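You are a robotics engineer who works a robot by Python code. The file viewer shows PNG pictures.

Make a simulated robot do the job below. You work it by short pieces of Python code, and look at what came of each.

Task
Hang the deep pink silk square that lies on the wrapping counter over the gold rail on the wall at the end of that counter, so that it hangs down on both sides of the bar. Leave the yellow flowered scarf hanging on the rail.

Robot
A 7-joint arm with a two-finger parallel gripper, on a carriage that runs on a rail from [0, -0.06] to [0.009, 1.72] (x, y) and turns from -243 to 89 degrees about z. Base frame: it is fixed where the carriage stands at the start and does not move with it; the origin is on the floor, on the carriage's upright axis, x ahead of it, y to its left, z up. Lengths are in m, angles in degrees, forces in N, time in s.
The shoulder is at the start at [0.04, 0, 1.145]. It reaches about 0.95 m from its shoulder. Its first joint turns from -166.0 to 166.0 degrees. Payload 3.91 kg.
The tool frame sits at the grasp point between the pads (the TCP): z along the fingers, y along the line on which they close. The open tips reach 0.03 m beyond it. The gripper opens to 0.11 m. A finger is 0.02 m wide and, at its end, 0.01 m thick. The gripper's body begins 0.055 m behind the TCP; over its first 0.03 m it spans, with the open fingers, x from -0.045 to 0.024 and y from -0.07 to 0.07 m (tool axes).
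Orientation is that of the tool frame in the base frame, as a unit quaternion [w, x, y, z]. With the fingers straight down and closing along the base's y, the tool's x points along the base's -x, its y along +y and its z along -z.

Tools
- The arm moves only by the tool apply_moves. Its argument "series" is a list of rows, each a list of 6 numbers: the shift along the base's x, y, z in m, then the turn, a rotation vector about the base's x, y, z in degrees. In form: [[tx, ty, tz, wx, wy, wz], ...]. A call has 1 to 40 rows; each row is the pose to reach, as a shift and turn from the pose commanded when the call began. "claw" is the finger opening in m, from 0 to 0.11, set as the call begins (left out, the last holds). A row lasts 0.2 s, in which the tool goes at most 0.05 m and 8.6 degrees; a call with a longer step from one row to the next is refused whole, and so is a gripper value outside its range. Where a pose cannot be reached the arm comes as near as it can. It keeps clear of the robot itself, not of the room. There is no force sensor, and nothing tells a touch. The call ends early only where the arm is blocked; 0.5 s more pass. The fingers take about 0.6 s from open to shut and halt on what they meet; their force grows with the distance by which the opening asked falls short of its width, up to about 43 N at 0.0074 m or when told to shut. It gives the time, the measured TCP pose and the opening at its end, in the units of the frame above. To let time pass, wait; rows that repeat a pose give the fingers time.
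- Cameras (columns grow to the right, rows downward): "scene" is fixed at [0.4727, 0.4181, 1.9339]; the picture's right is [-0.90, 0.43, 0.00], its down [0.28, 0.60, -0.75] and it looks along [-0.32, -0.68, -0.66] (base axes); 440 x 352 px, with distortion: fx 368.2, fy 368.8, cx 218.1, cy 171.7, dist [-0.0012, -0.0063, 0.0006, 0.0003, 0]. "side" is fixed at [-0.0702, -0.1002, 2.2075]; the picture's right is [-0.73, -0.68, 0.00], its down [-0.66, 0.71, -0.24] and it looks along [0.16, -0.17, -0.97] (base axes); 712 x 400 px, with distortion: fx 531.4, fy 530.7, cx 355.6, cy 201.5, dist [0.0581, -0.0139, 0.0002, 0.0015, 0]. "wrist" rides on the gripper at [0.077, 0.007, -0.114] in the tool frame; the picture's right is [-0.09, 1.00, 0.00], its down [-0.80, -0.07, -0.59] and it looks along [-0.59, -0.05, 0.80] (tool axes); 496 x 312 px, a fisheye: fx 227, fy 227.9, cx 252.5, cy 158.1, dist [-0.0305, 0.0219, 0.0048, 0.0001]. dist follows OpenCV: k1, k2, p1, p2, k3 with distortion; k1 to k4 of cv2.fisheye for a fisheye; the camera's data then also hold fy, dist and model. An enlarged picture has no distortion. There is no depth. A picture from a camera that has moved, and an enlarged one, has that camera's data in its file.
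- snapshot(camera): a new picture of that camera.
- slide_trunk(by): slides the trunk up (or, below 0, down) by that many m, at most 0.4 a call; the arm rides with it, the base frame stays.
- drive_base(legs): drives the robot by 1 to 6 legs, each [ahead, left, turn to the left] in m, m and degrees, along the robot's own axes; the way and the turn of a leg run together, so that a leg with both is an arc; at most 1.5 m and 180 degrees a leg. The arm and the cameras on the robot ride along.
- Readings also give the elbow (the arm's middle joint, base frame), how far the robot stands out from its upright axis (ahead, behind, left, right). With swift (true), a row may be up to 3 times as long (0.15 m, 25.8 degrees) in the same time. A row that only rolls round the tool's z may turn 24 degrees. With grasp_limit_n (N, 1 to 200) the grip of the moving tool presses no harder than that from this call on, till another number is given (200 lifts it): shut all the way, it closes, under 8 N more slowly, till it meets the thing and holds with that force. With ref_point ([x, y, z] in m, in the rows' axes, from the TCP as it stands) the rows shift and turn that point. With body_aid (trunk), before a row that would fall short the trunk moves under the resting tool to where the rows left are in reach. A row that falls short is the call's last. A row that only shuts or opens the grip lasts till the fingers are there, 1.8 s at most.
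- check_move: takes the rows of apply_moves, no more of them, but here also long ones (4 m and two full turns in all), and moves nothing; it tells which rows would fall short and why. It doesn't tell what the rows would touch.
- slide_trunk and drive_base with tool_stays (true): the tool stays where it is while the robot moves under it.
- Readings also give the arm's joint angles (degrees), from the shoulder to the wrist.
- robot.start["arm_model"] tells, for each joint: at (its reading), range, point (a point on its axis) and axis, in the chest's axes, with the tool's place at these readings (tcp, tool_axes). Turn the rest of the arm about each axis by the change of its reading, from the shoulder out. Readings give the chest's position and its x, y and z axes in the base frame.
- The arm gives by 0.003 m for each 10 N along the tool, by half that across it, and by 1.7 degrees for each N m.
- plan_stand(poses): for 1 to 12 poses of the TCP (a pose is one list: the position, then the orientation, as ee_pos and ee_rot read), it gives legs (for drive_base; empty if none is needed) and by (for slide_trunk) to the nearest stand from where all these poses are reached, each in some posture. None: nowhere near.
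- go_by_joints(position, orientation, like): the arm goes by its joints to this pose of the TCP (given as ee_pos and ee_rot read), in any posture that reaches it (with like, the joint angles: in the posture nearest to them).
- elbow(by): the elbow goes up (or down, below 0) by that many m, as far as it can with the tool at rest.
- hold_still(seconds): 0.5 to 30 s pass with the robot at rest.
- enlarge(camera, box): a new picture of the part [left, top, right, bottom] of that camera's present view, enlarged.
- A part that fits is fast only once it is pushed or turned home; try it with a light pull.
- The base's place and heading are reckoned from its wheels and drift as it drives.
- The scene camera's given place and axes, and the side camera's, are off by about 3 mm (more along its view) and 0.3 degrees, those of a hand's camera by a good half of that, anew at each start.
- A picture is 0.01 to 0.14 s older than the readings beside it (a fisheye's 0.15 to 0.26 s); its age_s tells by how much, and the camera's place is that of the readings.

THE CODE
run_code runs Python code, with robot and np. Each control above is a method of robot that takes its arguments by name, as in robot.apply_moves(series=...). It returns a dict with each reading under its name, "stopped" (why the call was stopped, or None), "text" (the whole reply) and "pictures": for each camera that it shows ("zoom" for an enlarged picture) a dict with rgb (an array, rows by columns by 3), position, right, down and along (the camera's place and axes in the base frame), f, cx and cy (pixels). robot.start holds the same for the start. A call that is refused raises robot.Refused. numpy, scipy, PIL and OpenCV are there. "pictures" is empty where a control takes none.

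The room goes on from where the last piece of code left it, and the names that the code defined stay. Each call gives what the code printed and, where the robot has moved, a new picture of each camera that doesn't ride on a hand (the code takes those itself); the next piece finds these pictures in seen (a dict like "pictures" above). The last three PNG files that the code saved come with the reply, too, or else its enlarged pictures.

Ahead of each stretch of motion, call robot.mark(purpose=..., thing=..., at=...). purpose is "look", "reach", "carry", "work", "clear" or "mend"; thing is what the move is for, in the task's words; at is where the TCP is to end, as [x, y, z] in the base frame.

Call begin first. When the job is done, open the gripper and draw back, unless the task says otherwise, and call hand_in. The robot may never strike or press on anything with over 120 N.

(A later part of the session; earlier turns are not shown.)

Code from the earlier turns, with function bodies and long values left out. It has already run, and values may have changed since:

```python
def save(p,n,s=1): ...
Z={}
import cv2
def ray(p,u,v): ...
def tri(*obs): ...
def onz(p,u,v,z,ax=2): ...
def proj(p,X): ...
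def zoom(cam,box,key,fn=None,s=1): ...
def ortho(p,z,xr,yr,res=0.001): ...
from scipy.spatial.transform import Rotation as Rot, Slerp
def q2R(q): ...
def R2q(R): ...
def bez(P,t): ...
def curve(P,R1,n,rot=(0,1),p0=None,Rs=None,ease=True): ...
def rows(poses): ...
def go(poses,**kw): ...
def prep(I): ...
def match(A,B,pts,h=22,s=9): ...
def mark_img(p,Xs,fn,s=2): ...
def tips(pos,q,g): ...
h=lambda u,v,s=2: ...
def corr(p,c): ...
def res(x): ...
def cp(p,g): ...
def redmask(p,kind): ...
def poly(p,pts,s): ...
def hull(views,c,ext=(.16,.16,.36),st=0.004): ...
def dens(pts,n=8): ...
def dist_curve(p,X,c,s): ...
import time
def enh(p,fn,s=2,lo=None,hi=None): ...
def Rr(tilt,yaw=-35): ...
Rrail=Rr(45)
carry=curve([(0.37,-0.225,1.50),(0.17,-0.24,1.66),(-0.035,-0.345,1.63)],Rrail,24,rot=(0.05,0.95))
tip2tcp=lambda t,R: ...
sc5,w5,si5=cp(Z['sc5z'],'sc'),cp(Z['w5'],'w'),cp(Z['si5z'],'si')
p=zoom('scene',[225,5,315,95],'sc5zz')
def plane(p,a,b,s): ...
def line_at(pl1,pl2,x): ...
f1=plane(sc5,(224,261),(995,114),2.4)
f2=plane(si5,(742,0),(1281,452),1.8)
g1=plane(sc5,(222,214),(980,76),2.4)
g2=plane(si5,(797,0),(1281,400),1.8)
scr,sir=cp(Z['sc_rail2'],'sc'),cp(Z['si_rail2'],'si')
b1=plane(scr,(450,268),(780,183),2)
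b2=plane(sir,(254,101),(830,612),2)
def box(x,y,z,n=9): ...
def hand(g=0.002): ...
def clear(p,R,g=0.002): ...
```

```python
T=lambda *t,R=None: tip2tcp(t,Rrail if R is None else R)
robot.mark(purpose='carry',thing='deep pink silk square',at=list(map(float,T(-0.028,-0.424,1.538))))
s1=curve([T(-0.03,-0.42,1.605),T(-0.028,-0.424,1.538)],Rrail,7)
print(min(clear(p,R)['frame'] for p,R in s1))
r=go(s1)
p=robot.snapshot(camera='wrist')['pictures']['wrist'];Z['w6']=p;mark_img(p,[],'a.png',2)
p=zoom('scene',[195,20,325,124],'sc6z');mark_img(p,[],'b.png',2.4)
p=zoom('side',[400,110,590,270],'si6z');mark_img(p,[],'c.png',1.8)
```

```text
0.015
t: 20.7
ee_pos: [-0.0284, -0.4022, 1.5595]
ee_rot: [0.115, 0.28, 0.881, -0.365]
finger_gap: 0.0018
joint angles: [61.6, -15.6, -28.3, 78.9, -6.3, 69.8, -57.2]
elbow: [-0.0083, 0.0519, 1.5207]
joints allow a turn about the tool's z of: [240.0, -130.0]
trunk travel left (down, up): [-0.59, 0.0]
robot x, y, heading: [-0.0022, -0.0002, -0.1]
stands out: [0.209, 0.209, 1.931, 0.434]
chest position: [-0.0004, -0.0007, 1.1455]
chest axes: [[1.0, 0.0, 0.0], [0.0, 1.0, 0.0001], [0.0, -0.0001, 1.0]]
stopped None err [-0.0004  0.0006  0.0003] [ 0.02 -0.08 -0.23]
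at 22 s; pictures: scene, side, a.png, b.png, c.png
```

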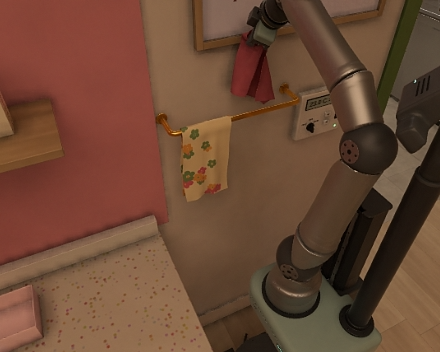

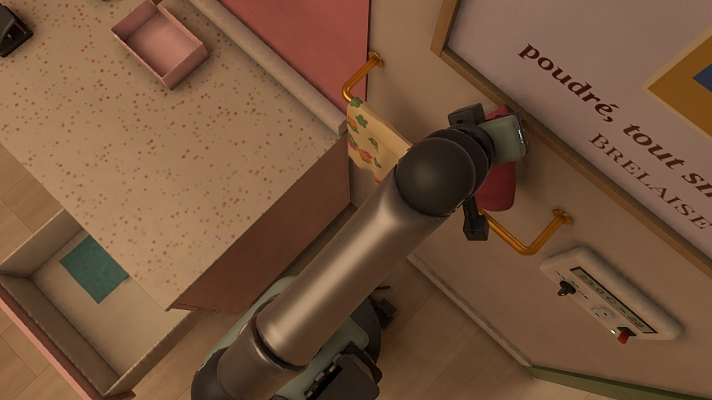

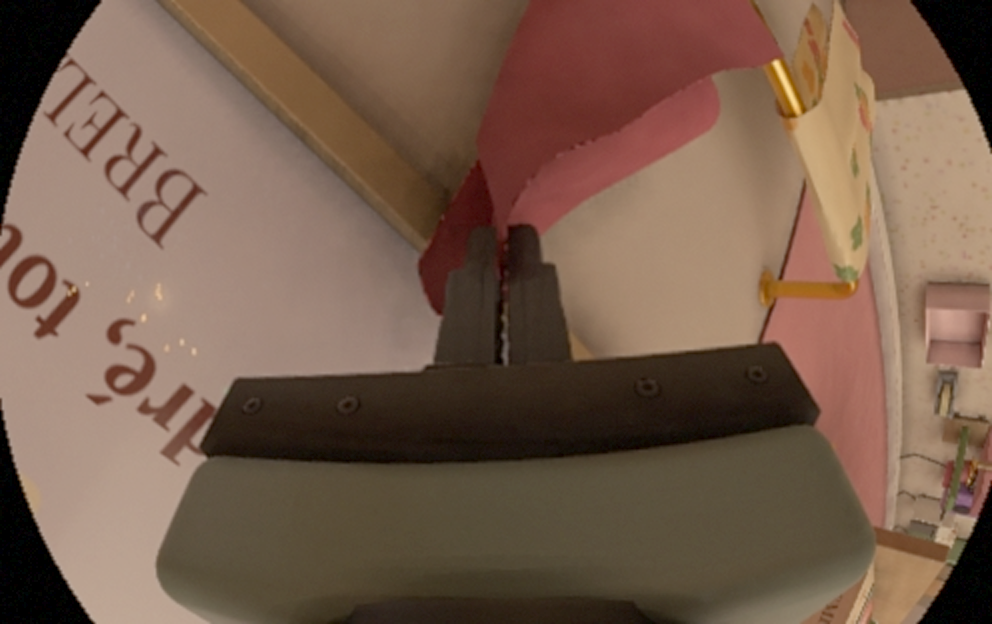

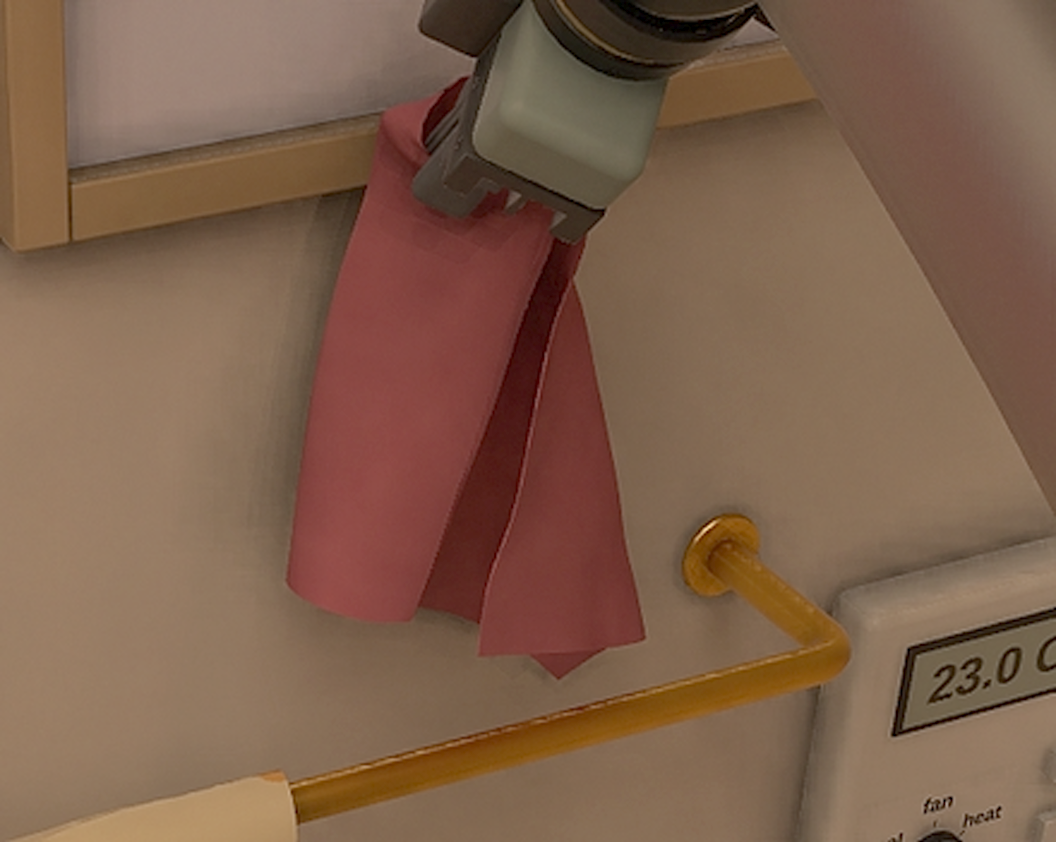

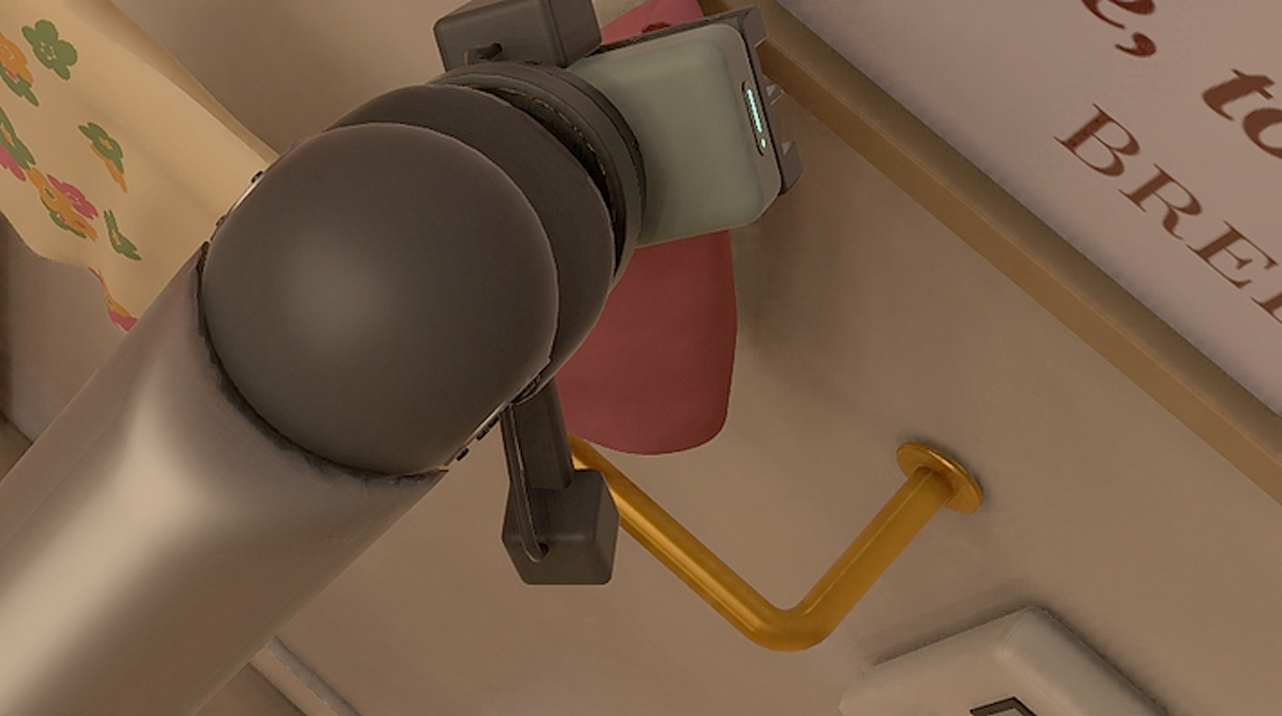

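```python
sc6,w6,si6=cp(Z['sc6z'],'sc'),cp(Z['w6'],'w'),cp(Z['si6z'],'si')
print('B',tri((sc6,*h(480,656,2.4)),(w6,*h(785,59))))
cs=dens([(480,656),(646,640)],200)
for uv in [(575,436),(620,451),(665,454),(705,445),(724,425)]:
    zs=np.arange(1.30,1.45,0.001);d=[dist_curve(sc6,onz(si6,*h(*uv,1.8),z),cs,2.4)[0] for z in zs];i=np.argmin(d)
    print(uv,onz(si6,*h(*uv,1.8),zs[i]),round(d[i],1))
for y in [-0.40,-0.42,-0.44,-0.46]:
    X=onz(sc6,*h(560,679,2.4),y,1);print('D',X,(proj(si6,X)*1.8).round())
```

```text
B (array([-0.0081, -0.3524,  1.4011]), [0.0018, 0.0018])
(575, 436) [-0.083  -0.3752  1.374 ] 0.9
(620, 451) [-0.0986 -0.3847  1.366 ] 0.6
(665, 454) [-0.1117 -0.3985  1.356 ] 0.4
(705, 445) [-0.1209 -0.4156  1.344 ] 0.8
(724, 425) [-0.1216 -0.4293  1.336 ] 0.3
D [-0.0755 -0.4     1.3475] [586. 391.]
D [-0.0888 -0.42    1.3332] [639. 386.]
D [-0.1022 -0.44    1.3189] [689. 382.]
D [-0.1155 -0.46    1.3046] [738. 377.]
at 22 s; pictures: none, as the robot has not moved
```

```python
robot.mark(purpose='carry',thing='deep pink silk square',at=list(map(float,T(-0.055,-0.449,1.435))))
wp_=[(-.029,-.427,1.526),(-.031,-.432,1.513),(-.034,-.441,1.501),(-.039,-.449,1.488),(-.045,-.452,1.474),(-.050,-.452,1.460),(-.054,-.451,1.446),(-.055,-.449,1.435)]
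s2=[(T(*t),Rrail) for t in wp_]
print([ (float(clear(p,R)['frame']),float(clear(p,R)['wall'])) for p,R in s2])
r=go(s2)
p=robot.snapshot(camera='wrist')['pictures']['wrist'];Z['w7']=p;mark_img(p,[],'a.png',2)
p=zoom('scene',[195,40,325,144],'sc7z');mark_img(p,[],'b.png',2.4)
p=zoom('side',[400,120,590,280],'si7z');mark_img(p,[],'c.png',1.8)
```

```text
[(0.012, 0.033), (0.009, 0.028), (0.011, 0.019), (0.008, 0.011), (0.016, 0.008), (0.015, 0.008), (0.01, 0.009), (0.012, 0.011)]
t: 24.1
ee_pos: [-0.0539, -0.4267, 1.4555]
ee_rot: [0.115, 0.279, 0.882, -0.363]
finger_gap: 0.0018
joint angles: [63.6, -17.6, -31.7, 97.4, -4.6, 53.0, -61.5]
elbow: [-0.0144, 0.0664, 1.5161]
joints allow a turn about the tool's z of: [250.0, -130.0]
trunk travel left (down, up): [-0.59, 0.0]
robot x, y, heading: [-0.0022, -0.0002, -0.1]
stands out: [0.209, 0.209, 1.931, 0.459]
chest position: [-0.0004, -0.0006, 1.1452]
chest axes: [[1.0, 0.0, 0.0], [0.0, 1.0, 0.0], [0.0, 0.0, 1.0]]
stopped None err [ 0.0011  0.0011 -0.0007] [ 0.25 -0.09 -0.07]
at 24 s; pictures: scene, side, a.png, b.png, c.png
```

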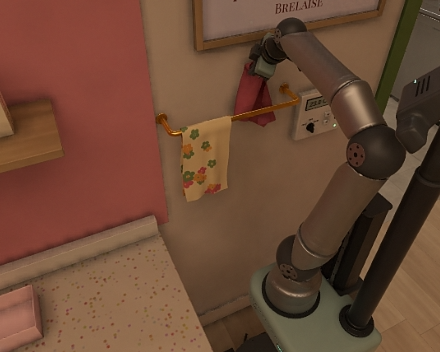

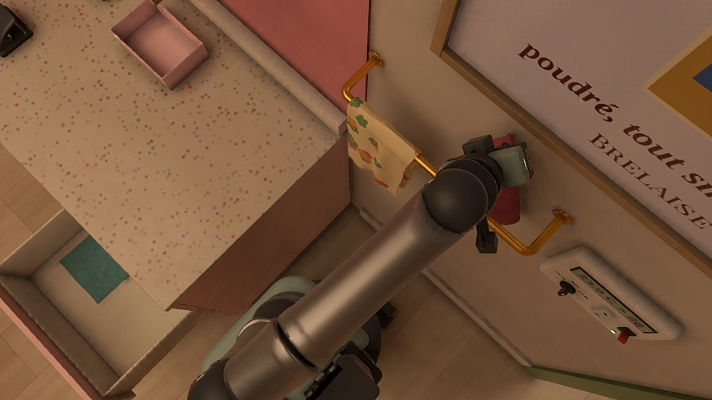

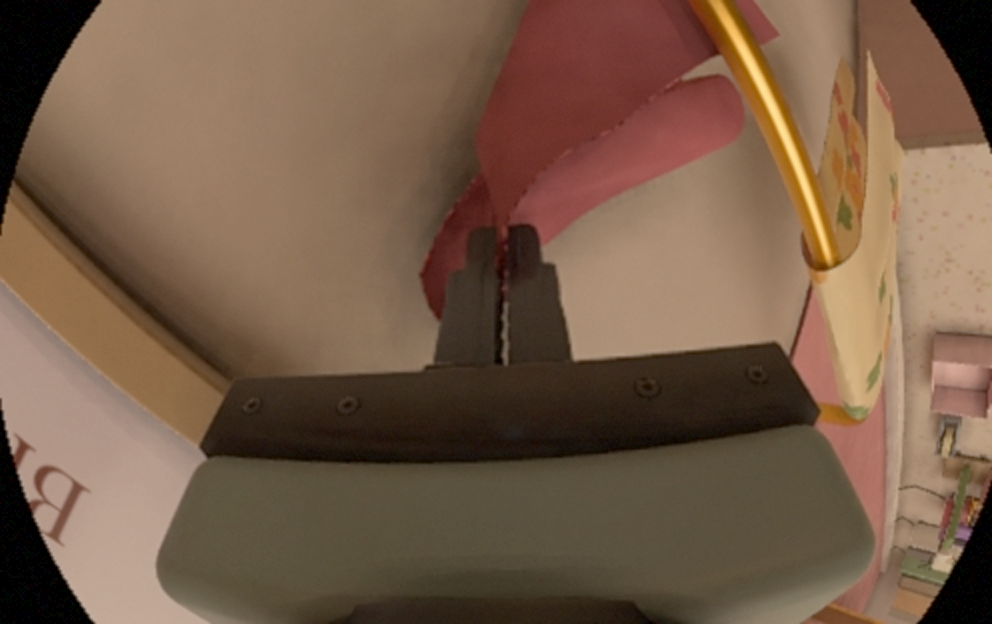

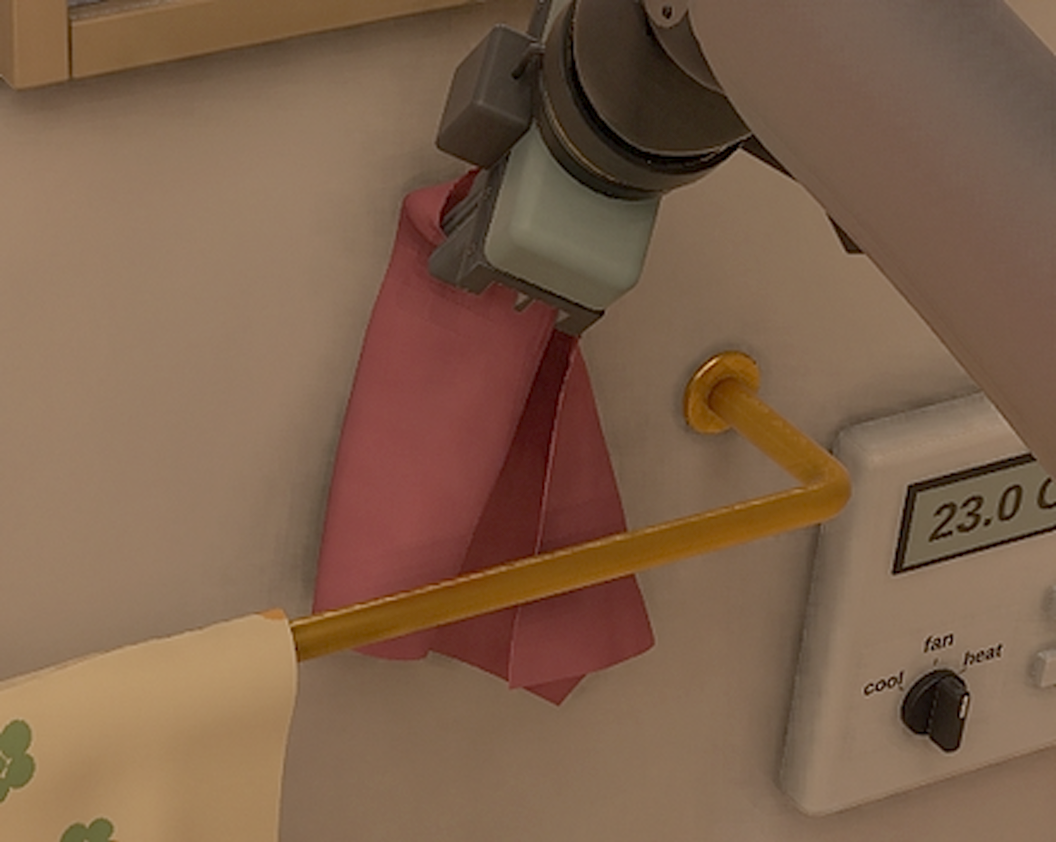

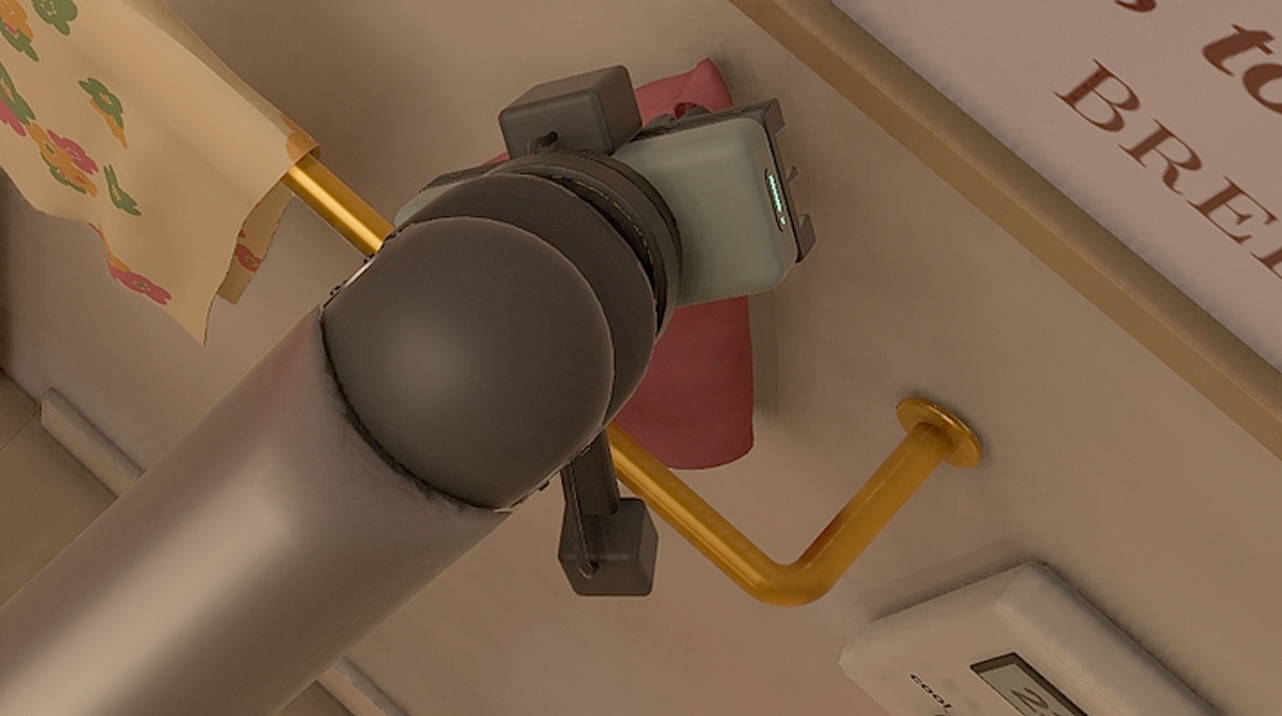

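```python
BY,BZ=-0.382,1.337
def arcp(a,d,x=-0.052): a=np.radians(a);return (x,BY+d*np.sin(a),BZ+d*np.cos(a))
wp_=[(-.055,-.445,1.427),(-.054,-.435,1.416),(-.053,-.420,1.408)]+[arcp(a,d) for a,d in [(-17,.070),(-2,.068),(13,.068),(28,.069),(43,.070),(58,.071),(73,.072),(87,.074),(100,.075),(111,.076),(118,.077)]]
s3=[(T(*t),Rrail) for t in wp_]
print([float(clear(p,R)['bar']) for p,R in s3]);print(robot.check_move(series=rows(s3))['text'])
robot.mark(purpose='carry',thing='deep pink silk square',at=list(map(float,s3[-1][0])))
r=go(s3)
p=robot.snapshot(camera='wrist')['pictures']['wrist'];Z['w8']=p;mark_img(p,[],'a.png',2)
p=zoom('scene',[200,65,330,169],'sc8z');mark_img(p,[],'b.png',2.4)
p=zoom('side',[380,130,570,290],'si8z');mark_img(p,[],'c.png',1.8)
```

```text
[0.085, 0.07, 0.056, 0.047, 0.048, 0.052, 0.057, 0.061, 0.061, 0.058, 0.057, 0.056, 0.056, 0.057]
every row is in reach
t: 28.1
ee_pos: [-0.0508, -0.2923, 1.3218]
ee_rot: [0.115, 0.279, 0.881, -0.365]
finger_gap: 0.0018
joint angles: [87.8, -38.3, -17.1, 132.7, 0.6, 40.6, -70.9]
elbow: [0.0187, 0.2053, 1.4656]
joints allow a turn about the tool's z of: [290.0, 0.0]
trunk travel left (down, up): [-0.59, 0.0]
robot x, y, heading: [-0.0022, -0.0002, -0.1]
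stands out: [0.209, 0.209, 1.931, 0.324]
chest position: [-0.0004, -0.0005, 1.1455]
chest axes: [[1.0, 0.0, 0.0], [0.0, 1.0, -0.0001], [0.0, 0.0001, 1.0]]
stopped None err [ 0.0012  0.0005 -0.0003] [ 0.01 -0.04 -0.13]
at 31 s; pictures: scene, side, a.png, b.png, c.png
```

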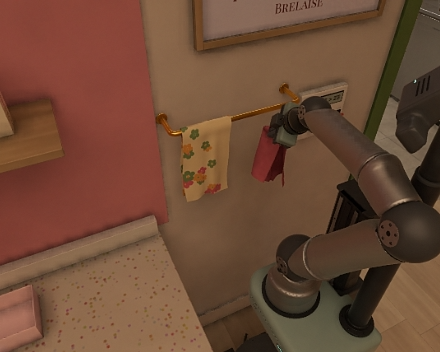

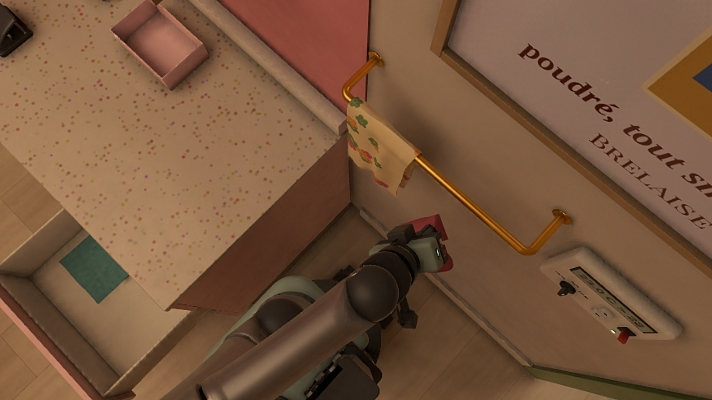

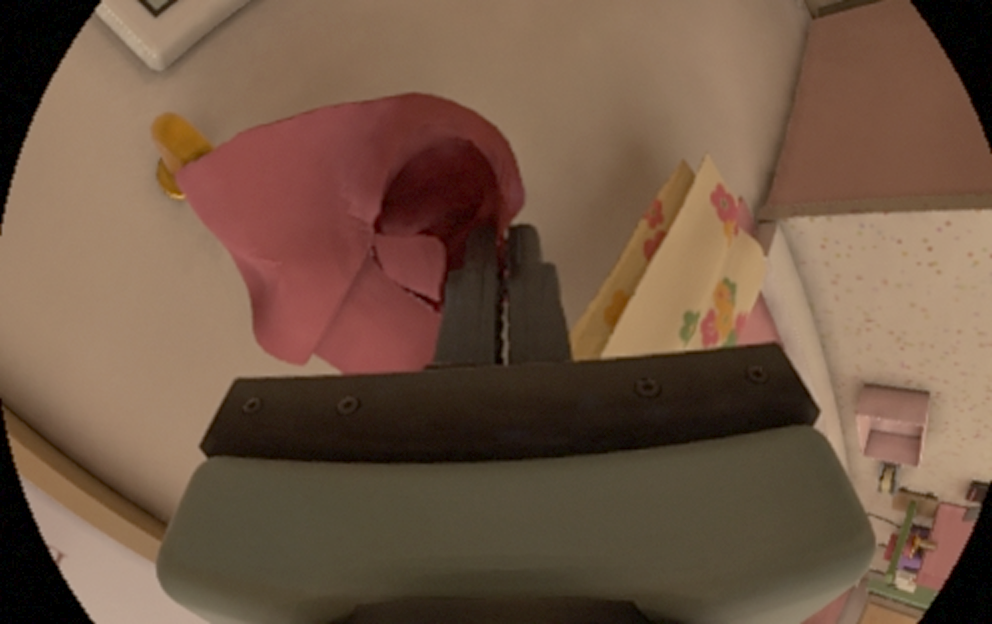

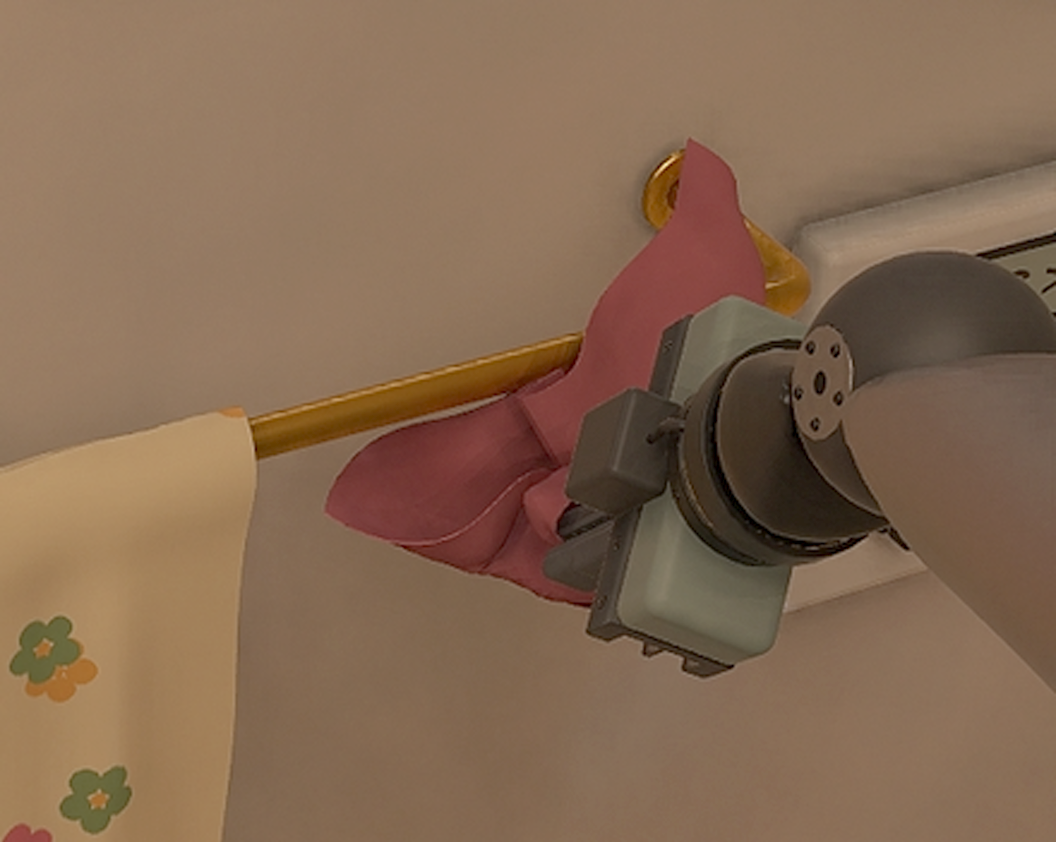

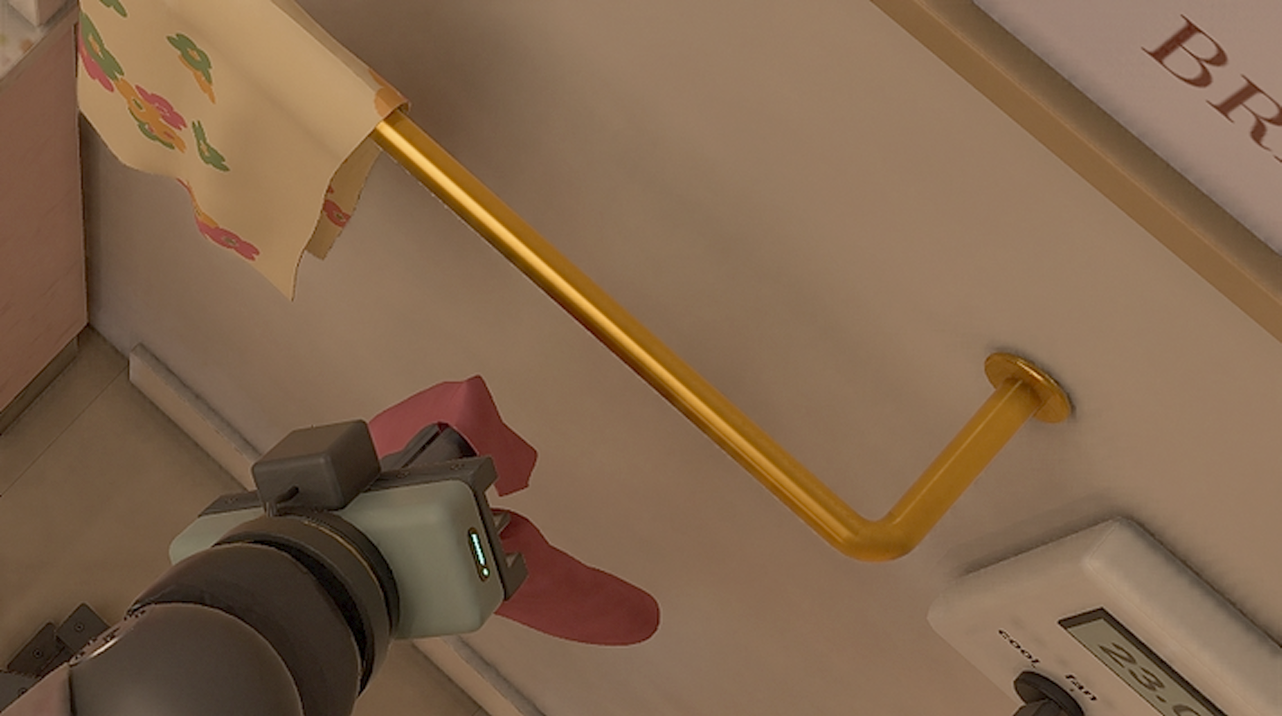

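```python
p=robot.snapshot(camera='wrist')['pictures']['wrist'];Z['w9']=p;mark_img(p,[],'a.png',2)
p=zoom('scene',[225,105,325,195],'sc9z');enh(p,'b.png',2.4)
p=zoom('side',[370,195,480,295],'si9z');enh(p,'c.png',1.8)
import shutil,os;print(shutil.which('gcc'),shutil.which('cc'),os.cpu_count())
```

```text
None None 2
at 35 s; pictures: a.png, b.png, c.png
```

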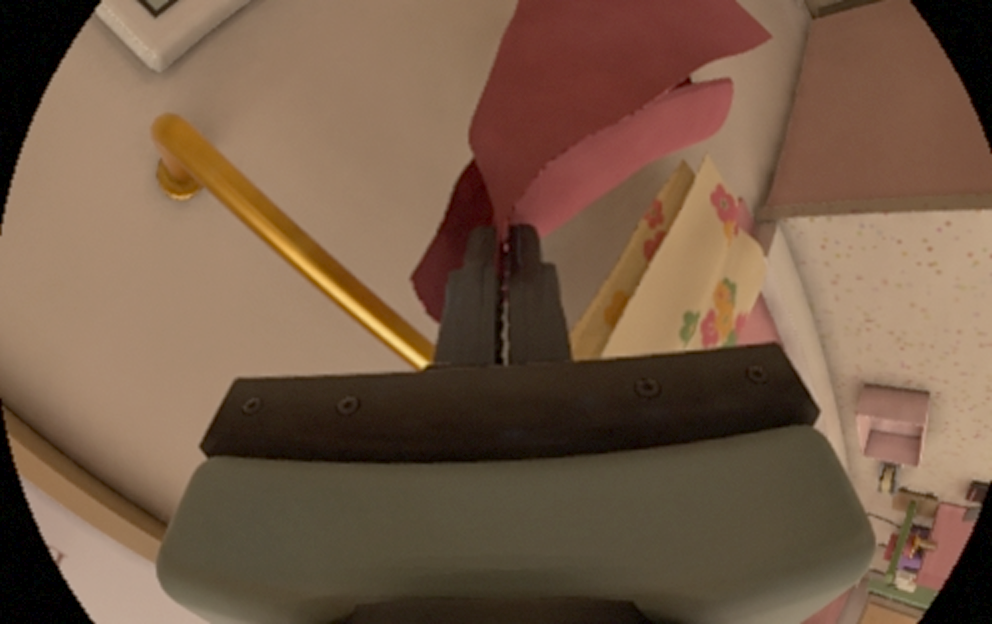

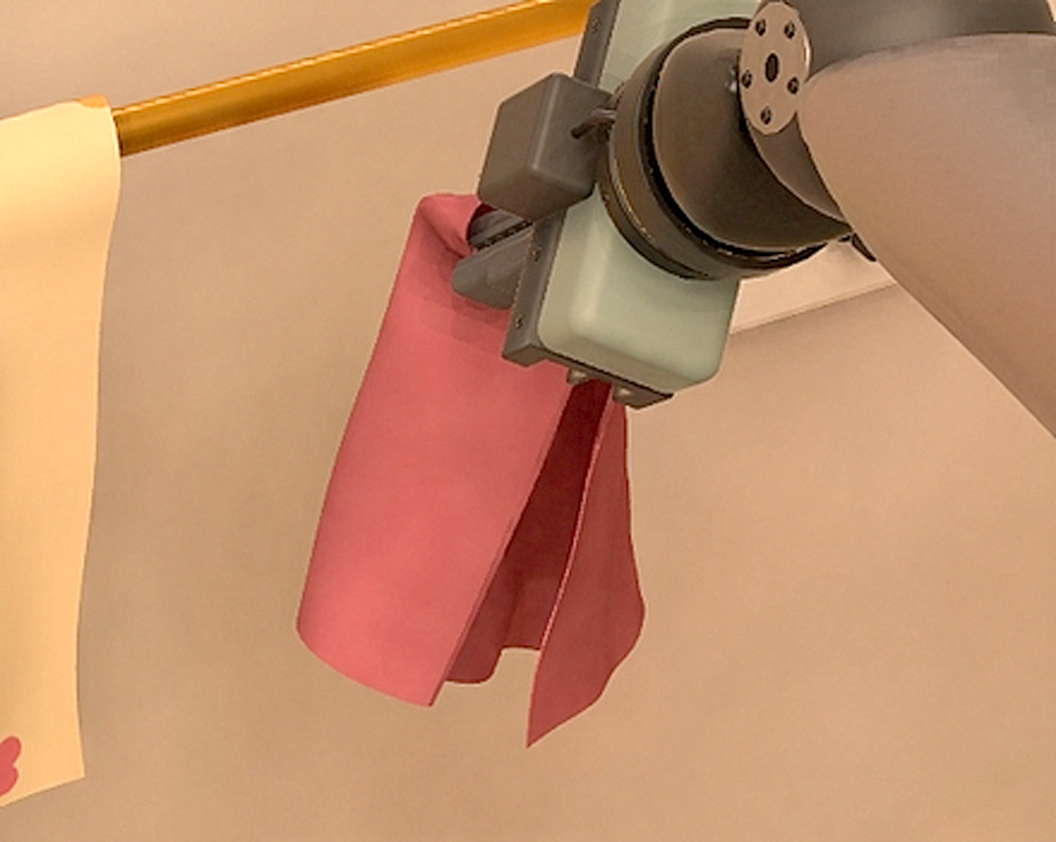

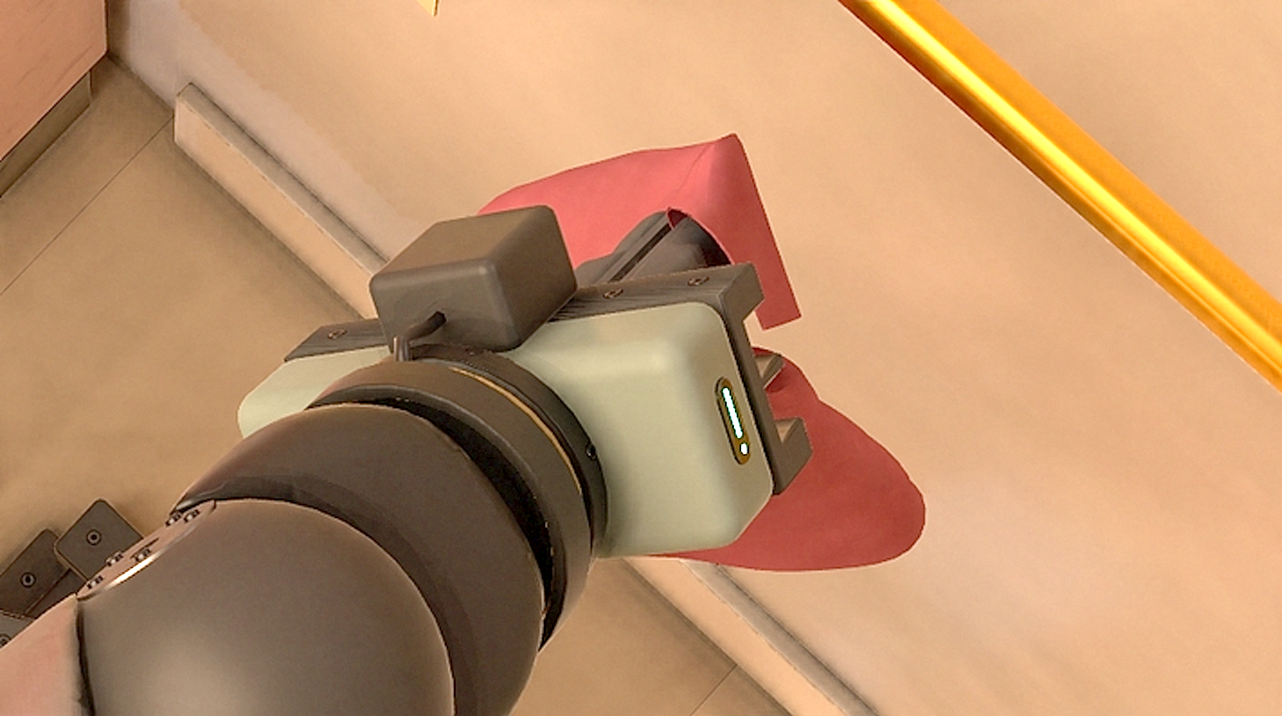

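```python
src=r'''
import numpy as np, scipy.sparse as sp
from scipy.linalg import solveh_banded
from scipy.spatial.transform import Rotation as Rot
class Cloth:
    def __init__(s,nu=9,nv=13,W=.2,L=.3,Lg=.014,ks=3e6,mu=.4,alt=False):
        s.nu,s.nv=nu,nv;U,V=np.meshgrid(np.linspace(0,W,nu),np.linspace(0,L,nv));s.uv=np.c_[U.ravel(),V.ravel()];n=s.n=nu*nv
        T=[]
        for j in range(nv-1):
            for i in range(nu-1):
                a=j*nu+i;b=a+1;c=a+nu;d=c+1
                T+=[(a,b,c),(b,d,c)] if alt and (i+j)%2 else [(a,b,d),(a,d,c)]
        s.T=np.array(T);E={}
        for t in T:
            for k in range(3):E.setdefault(tuple(sorted((t[k],t[(k+1)%3]))),[]).append(t[(k+2)%3])
        s.E=np.array(list(E));s.l0=np.linalg.norm(s.uv[s.E[:,0]]-s.uv[s.E[:,1]],axis=1)
        s.H=np.array([(*e,*o) for e,o in E.items() if len(o)==2])
        A=W*L/len(T);s.m=np.bincount(s.T.ravel(),minlength=n)*A/3
        le=np.linalg.norm(s.uv[s.H[:,0]]-s.uv[s.H[:,1]],axis=1);s.kb=9.81*Lg**3*le**2/(2*A)
        s.ks=ks*2*A;s.kc=2e4*2*A*10;s.mu=mu;s.v=np.zeros((n,3));s.bw=3*(2*nu+3);s.planes=[];s.bar=None;s.damp=2.0
        s.th=np.zeros(len(s.H))
    def ang(s,x):
        x0,x1,x2,x3=[x[s.H[:,k]] for k in range(4)];e=x1-x0;l=np.linalg.norm(e,axis=1)[:,None]
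        n1=np.cross(e,x2-x0);n2=np.cross(x3-x0,e);a1=(n1*n1).sum(1)[:,None];a2=(n2*n2).sum(1)[:,None]
        th=np.arctan2((np.cross(n1,n2)*e/l).sum(1),(n1*n2).sum(1));th=s.th+(th-s.th+np.pi)%(2*np.pi)-np.pi
        g2=-n1/a1*l;g3=-n2/a2*l;w2=((x2-x0)*e).sum(1)[:,None]/l**2;w3=((x3-x0)*e).sum(1)[:,None]/l**2
        return th,np.concatenate([-(1-w2)*g2-(1-w3)*g3,-w2*g2-w3*g3,g2,g3],1)
    def contacts(s,x):
        I=[];Wt=[];N=[];D=[]
        for nrm,off in s.planes:
            d=x@nrm-off;k=np.where(d<0)[0];I.append(np.c_[k,k]);Wt.append(np.full(len(k),0.));N.append(np.tile(nrm,(len(k),1)));D.append(d[k])
        if s.bar is not None:
            c,rad=s.bar;a=x[s.E[:,0],1:]-c;b=x[s.E[:,1],1:]-c;e=b-a;t=np.clip(-(a*e).sum(1)/((e*e).sum(1)+1e-7),0,1);q=a+t[:,None]*e;d=np.linalg.norm(q,axis=1)
            k=np.where(d<rad)[0];I.append(s.E[k]);Wt.append(t[k]);N.append(np.c_[np.zeros(len(k)),q[k]/d[k,None]]);D.append(d[k]-rad)
        if not I:return np.zeros((0,2),int),np.zeros(0),np.zeros((0,3)),np.zeros(0)
        return np.vstack(I),np.concatenate(Wt),np.vstack(N),np.concatenate(D)
    def step(s,dt,pin=None,tgt=None,it=8):
        xo=s.x;y=xo+dt*s.v/(1+s.damp*dt)+dt*dt*np.array([0,0,-9.81]);n=s.n
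        Ic,Wc,Nc,Dc=s.contacts(xo);lam=-s.kc*Dc*s.mu;eps=2e-3*dt
        def ev(x,hess):
            En=.5*(s.m[:,None]*(x-y)**2).sum()/dt**2;d=x[s.E[:,0]]-x[s.E[:,1]];l=np.linalg.norm(d,axis=1);En+=.5*s.ks*((l-s.l0)**2).sum()
            th,G=s.ang(x);En+=.5*(s.kb*th**2).sum()
            I,W,N,D=s.contacts(x);En+=.5*s.kc*(D*D).sum()
            dx=x-xo;u=dx[Ic[:,0]]*(1-Wc[:,None])+dx[Ic[:,1]]*Wc[:,None];u-=Nc*(u*Nc).sum(1)[:,None];un=np.sqrt((u*u).sum(1)+eps**2);En+=(lam*un).sum()
            if pin is not None:En+=.5*s.ks*((x[pin]-tgt)**2).sum()
            if not hess:return En
            g=(s.m[:,None]*(x-y)/dt**2).ravel();ab=np.zeros((s.bw+1)*3*n);ab[:3*n]=np.repeat(s.m,3)/dt**2
            def add(idx,gr,Hs):
                nonlocal g,ab
                if len(idx)==0:return
                k=(idx[:,:,None]*3+np.arange(3)).reshape(len(idx),-1);g+=np.bincount(k.ravel(),gr.ravel(),3*n)
                r=k[:,:,None]-k[:,None,:];m=r>=0;ab+=np.bincount((r*3*n+k[:,None,:])[m],Hs[m],len(ab))
            def pair(idx,w,f,K):
                add(idx,(w[:,:,None]*f[:,None,:]).reshape(-1,6),np.einsum('ea,eb,eij->eaibj',w,w,K).reshape(-1,6,6))
            t=d/l[:,None];tt=t[:,:,None]*t[:,None,:]
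            pair(s.E,np.tile([1.,-1],(len(l),1)),s.ks*(l-s.l0)[:,None]*t,s.ks*(tt+np.clip(1-s.l0/l,0,1)[:,None,None]*(np.eye(3)-tt)))
            add(s.H,(s.kb*th)[:,None]*G,s.kb[:,None,None]*G[:,:,None]*G[:,None,:])
            pair(I,np.c_[1-W,W],s.kc*D[:,None]*N,s.kc*N[:,:,None]*N[:,None,:])
            pair(Ic,np.c_[1-Wc,Wc],(lam/un)[:,None]*u,(lam/un)[:,None,None]*(np.eye(3)-Nc[:,:,None]*Nc[:,None,:]))
            if pin is not None:add(pin[:,None],s.ks*(x[pin]-tgt),np.tile(s.ks*np.eye(3),(len(pin),1,1)))
            return En,g,ab.reshape(s.bw+1,-1)
        x=xo+dt*s.v
        for k in range(it):
            E0,g,ab=ev(x,True);p=-solveh_banded(ab,g,lower=True,check_finite=False).reshape(-1,3);a=1.
            if k>1:
                while a>.02 and ev(x+a*p,False)>E0:a/=2
            x=x+a*p
            if abs(p).max()<2e-5:break
        s.th=s.ang(x)[0];s.v=(x-xo)/dt;s.x=x
def draw(frames,T,fn,c=(0,-.382,1.337),sc=600,W=240,Hh=330):
    import cv2
    im=np.full((Hh*2,W*len(frames),3),255,'u1')
    for f,x in enumerate(frames):
        for row,(a,dp) in enumerate([(1,0),(0,1)]):
            P=np.c_[W*f+W/2+(x[:,a]-c[a])*sc*(1 if a else -1),Hh*row+Hh*.6-(x[:,2]-c[2])*sc]
            nn=np.cross(x[T[:,1]]-x[T[:,0]],x[T[:,2]]-x[T[:,0]]);nn/=np.linalg.norm(nn,axis=1)[:,None]
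            for k in np.argsort(x[T][:,:,dp].mean(1)):
                b=int(90+150*abs(nn[k,dp]));cv2.fillPoly(im,[P[T[k]].astype('i4')],(60,60,b) if nn[k,dp]>0 else (b,110,60))
            if a:cv2.circle(im,(int(W*f+W/2),int(Hh*.6)),4,(0,200,0),-1);cv2.line(im,(int(W*f+W/2-.088*sc),0),(int(W*f+W/2-.088*sc),Hh),(0,0,0))
            else:cv2.line(im,(W*f,int(Hh*1.6)),(W*f+W,int(Hh*1.6)),(0,200,0))
    cv2.imwrite(fn,im)
def drape(c,pin,loc,path,dt=.02,rel=1.5,shots=()):
    fr=[];ts=np.array([p[0] for p in path]);P=np.array([p[1:] for p in path])
    for k in range(int((ts[-1]+rel)/dt)):
        t=(k+1)*dt;q=[np.interp(t,ts,P[:,i]) for i in range(4)]
        if t<=ts[-1]:c.step(dt,pin,Rot.from_euler('x',-q[3],degrees=True).apply(loc)+q[:3])
        else:c.step(dt/2);c.step(dt/2)
        if any(abs(t-s)<dt/2 for s in shots):fr.append(c.x.copy())
    return fr+[c.x.copy()]
'''
open('cs.py','w').write(src)
import importlib,sys;sys.path.insert(0,'.');import cs;importlib.reload(cs)
def setup(kind,curl=1,yaw=0,tip=(0,-.40,1.70),**kw):
    c=cs.Cloth(**kw);u,v=c.uv.T;d=0.2/(c.nu-1)
    if kind=='side': a=-(v-0.075);b=u; pin=np.where((abs(a)<d*.6+0.013)&(b<d*1.1)&(a>-0.026)&(a<0.001))[0]
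    else: a=u-0.1;b=v;pin=np.where((abs(a)<d*1.1)&(b<d*1.1))[0]
    Rc=0.35 if kind=='side' else 0.25
    x=np.c_[Rc*np.sin(a/Rc),curl*Rc*(1-np.cos(a/Rc)),-(b-0.02)]
    x=Rot.from_euler('z',yaw,degrees=True).apply(x);c.x=x+tip;return c,pin,x[pin]
t0=time.time()
c,pin,loc=setup('side',yaw=-35)
fr=cs.drape(c,pin,loc,[(0,0,-.40,1.70,0),(1,0,-.40,1.70,0),(2,0,-.42,1.6,45),(2.5,0,-.42,1.6,45)],rel=0,shots=(1,2))
print(time.time()-t0);cs.draw(fr,c.T,'a.png',c=(0,-.382,1.5))
```

```text
1.4664692878723145
at 35 s; pictures: a.png
```

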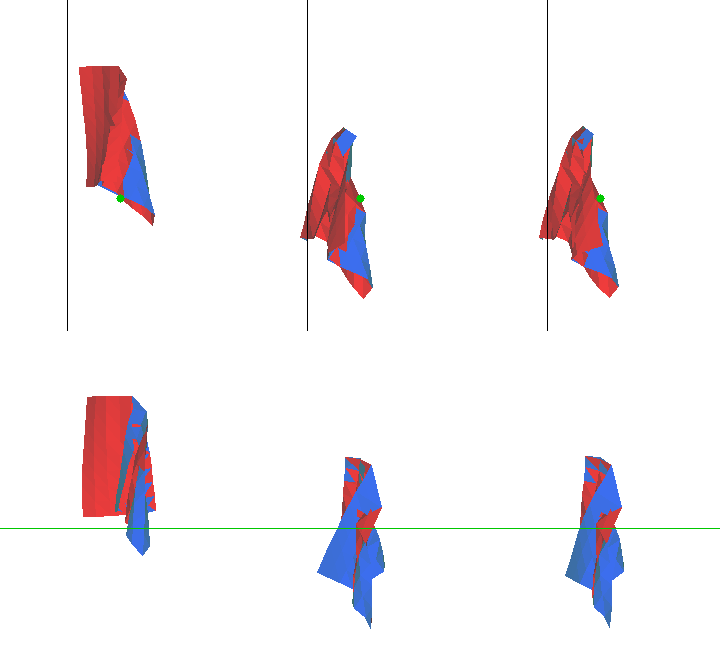

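```python
def arcpath(t0,dur,a0,a1,d0,d1,tilt=45,n=12,x=0):
    return [(t0+dur*(k+1)/n,x,*arcp(a0+(a1-a0)*k/(n-1),d0+(d1-d0)*k/(n-1))[1:],tilt) for k in range(n)]
ims=[]
for Lg in [0.02,0.028,0.038]:
    c,pin,loc=setup('side',yaw=-35,Lg=Lg,nu=11,nv=16)
    c.planes=[(np.array([0,1.,0]),-0.47)];c.bar=(np.array([BY,BZ]),0.009)
    path=[(0,0,-.40,1.70,0),(.8,0,-.40,1.70,0),(1.8,0,-.42,1.62,45),(2.3,0,-.425,1.62,45),(3.3,0,-.448,1.49,45),(4,0,-.448,1.435,45),(4.4,0,-.42,1.408,45)]+arcpath(4.4,2.2,-17,118,.069,.077)
    path.append((7.6,)+path[-1][1:])
    fr=cs.drape(c,pin,loc,path,rel=0,shots=(2.3,4,5.5,6.6))
    x=fr[0];print(Lg,'corners rel',(x[[0,c.nu-1,c.n-c.nu,c.n-1]]-[0,-.425,1.62]).round(3).tolist())
    cs.draw(fr,c.T,'t.png',c=(0,-.382,1.337),sc=420,Hh=220,W=200);ims.append(cv2.imread('t.png'))
cv2.imwrite('a.png',np.vstack(ims))
```

```text
0.02 corners rel [[0.033, 0.069, 0.003], [0.022, 0.029, -0.193], [0.102, -0.003, -0.179], [-0.056, 0.01, -0.279]]
0.028 corners rel [[0.06, 0.049, 0.009], [0.054, 0.018, -0.188], [0.106, 0.081, -0.165], [-0.05, 0.031, -0.28]]
0.038 corners rel [[0.074, 0.014, 0.019], [0.08, -0.013, -0.178], [0.097, 0.091, -0.165], [-0.057, 0.035, -0.278]]
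at 35 s; pictures: t.png, a.png
```

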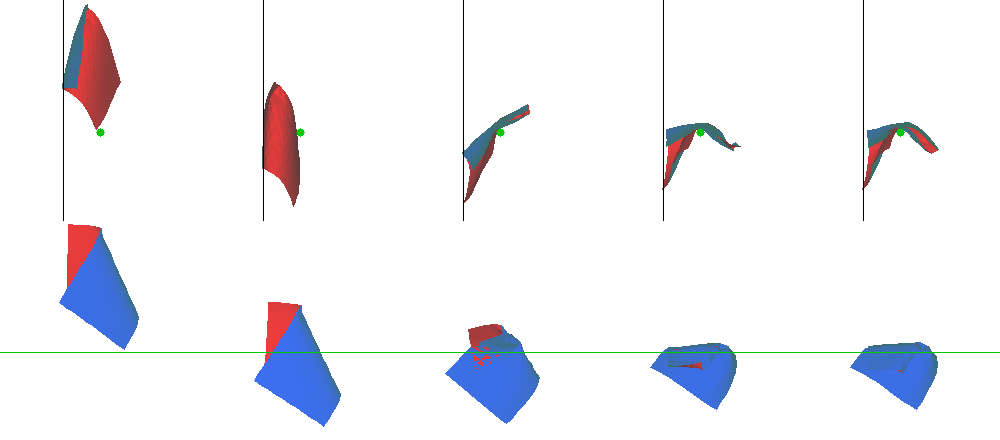

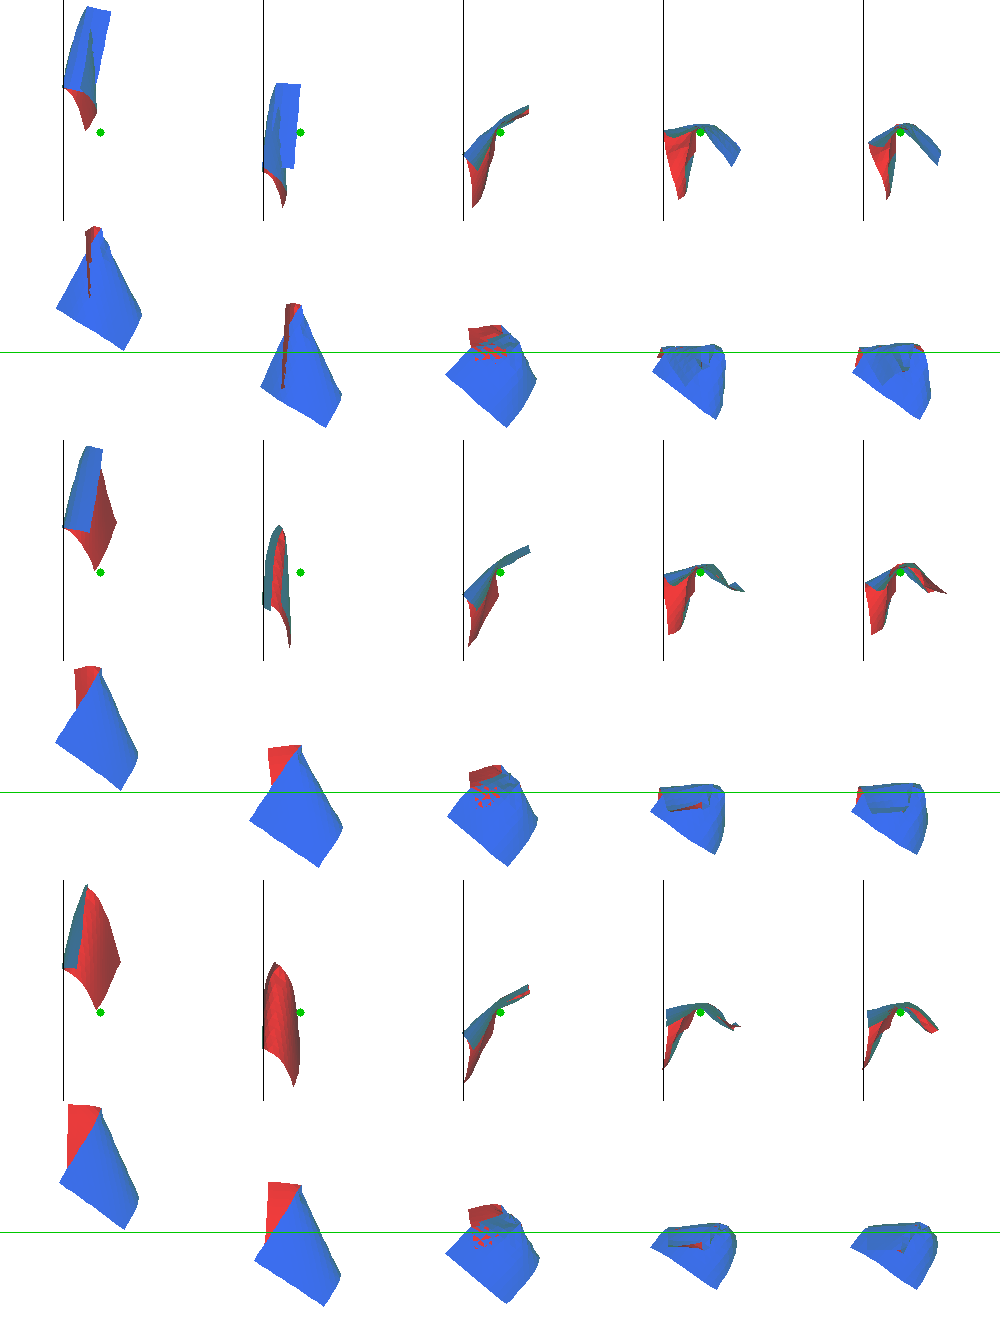

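```python
def setup(kind,curl=1,yaw=0,tip=(0,-.40,1.70),take=0.045,**kw):
    c=cs.Cloth(**kw);u,v=c.uv.T;d=0.2/(c.nu-1)
    if kind=='side': a=-(v-0.07);b=u; pin=np.where((abs(a)<d*.6)&(b<take)&(b>take-2.1*d))[0]
    else: a=u-0.1;b=v;pin=np.where((abs(a)<d*1.1)&(b<take)&(b>take-2.1*d))[0]
    Rc=0.35 if kind=='side' else 0.25
    yy=curl*Rc*(1-np.cos(a/Rc))
    if kind=='side': yy=0.012*np.sin((v-0.07)/0.23*2*np.pi+1.2)*curl
    x=np.c_[a*0.99,yy,-(b-take)]
    x=Rot.from_euler('z',yaw,degrees=True).apply(x);c.x=x+tip;return c,pin,x[pin]
def world(c): c.planes=[(np.array([0,1.,0]),-0.47)];c.bar=(np.array([BY,BZ]),0.009)
ims=[]
for Lg in [0.028,0.04,0.055]:
    c,pin,loc=setup('side',yaw=-35,Lg=Lg,nu=11,nv=16,mu=.3);world(c)
    path=[(0,0,-.40,1.70,0),(.8,0,-.40,1.70,0),(1.8,0,-.42,1.62,45),(2.3,0,-.425,1.62,45),(3.3,0,-.448,1.49,45),(4,0,-.448,1.435,45),(4.4,0,-.42,1.408,45)]+arcpath(4.4,2.2,-17,118,.069,.077)
    path.append((7.6,)+path[-1][1:])
    fr=cs.drape(c,pin,loc,path,rel=0,shots=(2.3,4,5.5,6.6))
    x=fr[0];print(Lg,'corners rel',(x[[0,c.nu-1,c.n-c.nu,c.n-1]]-[0,-.425,1.62]).round(3).tolist())
    cs.draw(fr,c.T,'t.png',c=(0,-.382,1.337),sc=420,Hh=220,W=200);ims.append(cv2.imread('t.png'))
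cv2.imwrite('a.png',np.vstack(ims))
ims=[]
for Lg in [0.02,0.035,0.05]:
  row=[]
  for curl in (1,-1):
    c,pin,loc=setup('end',curl=curl,Lg=Lg,nu=11,nv=16,mu=.3,take=0.03);world(c)
    path=[(0,0,-.40,1.70,0),(.8,0,-.40,1.70,0),(1.8,0,-.42,1.66,45),(2.3,0,-.425,1.66,45),(3.3,0,-.44,1.49,45),(4,0,-.43,1.43,45)]+arcpath(4.,2.6,-20,135,.085,.112)
    path.append((7.2,)+path[-1][1:])
    fr=cs.drape(c,pin,loc,path,rel=1.5,shots=(2.3,5.5,7.1))
    x=fr[-1];print(Lg,curl,'front share',(c.m@(x[:,1]>BY)/c.m.sum()).round(2),'low',x[:,2].min().round(3))
    cs.draw(fr,c.T,'t.png',c=(0,-.382,1.337),sc=380,Hh=220,W=170);row.append(cv2.imread('t.png'))
  ims.append(np.hstack(row))
os.remove('t.png');cv2.imwrite('b.png',np.vstack(ims))
```

```text
0.028 corners rel [[0.046, -0.025, 0.047], [0.106, -0.035, -0.136], [-0.074, 0.036, -0.201], [0.02, 0.06, -0.275]]
0.04 corners rel [[0.061, 0.01, 0.056], [0.111, -0.03, -0.132], [0.075, 0.142, -0.164], [-0.057, 0.038, -0.272]]
0.055 corners rel [[0.059, 0.007, 0.058], [0.112, -0.045, -0.124], [0.037, 0.182, -0.141], [-0.036, 0.051, -0.273]]
0.02 1 front share 0.48 low 1.195
0.02 -1 front share 0.43 low 1.192
0.035 1 front share 0.46 low 1.189
0.035 -1 front share 0.46 low 1.189
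0.05 1 front share 0.45 low 1.191
0.05 -1 front share 0.45 low 1.191
at 35 s; pictures: a.png, b.png
```

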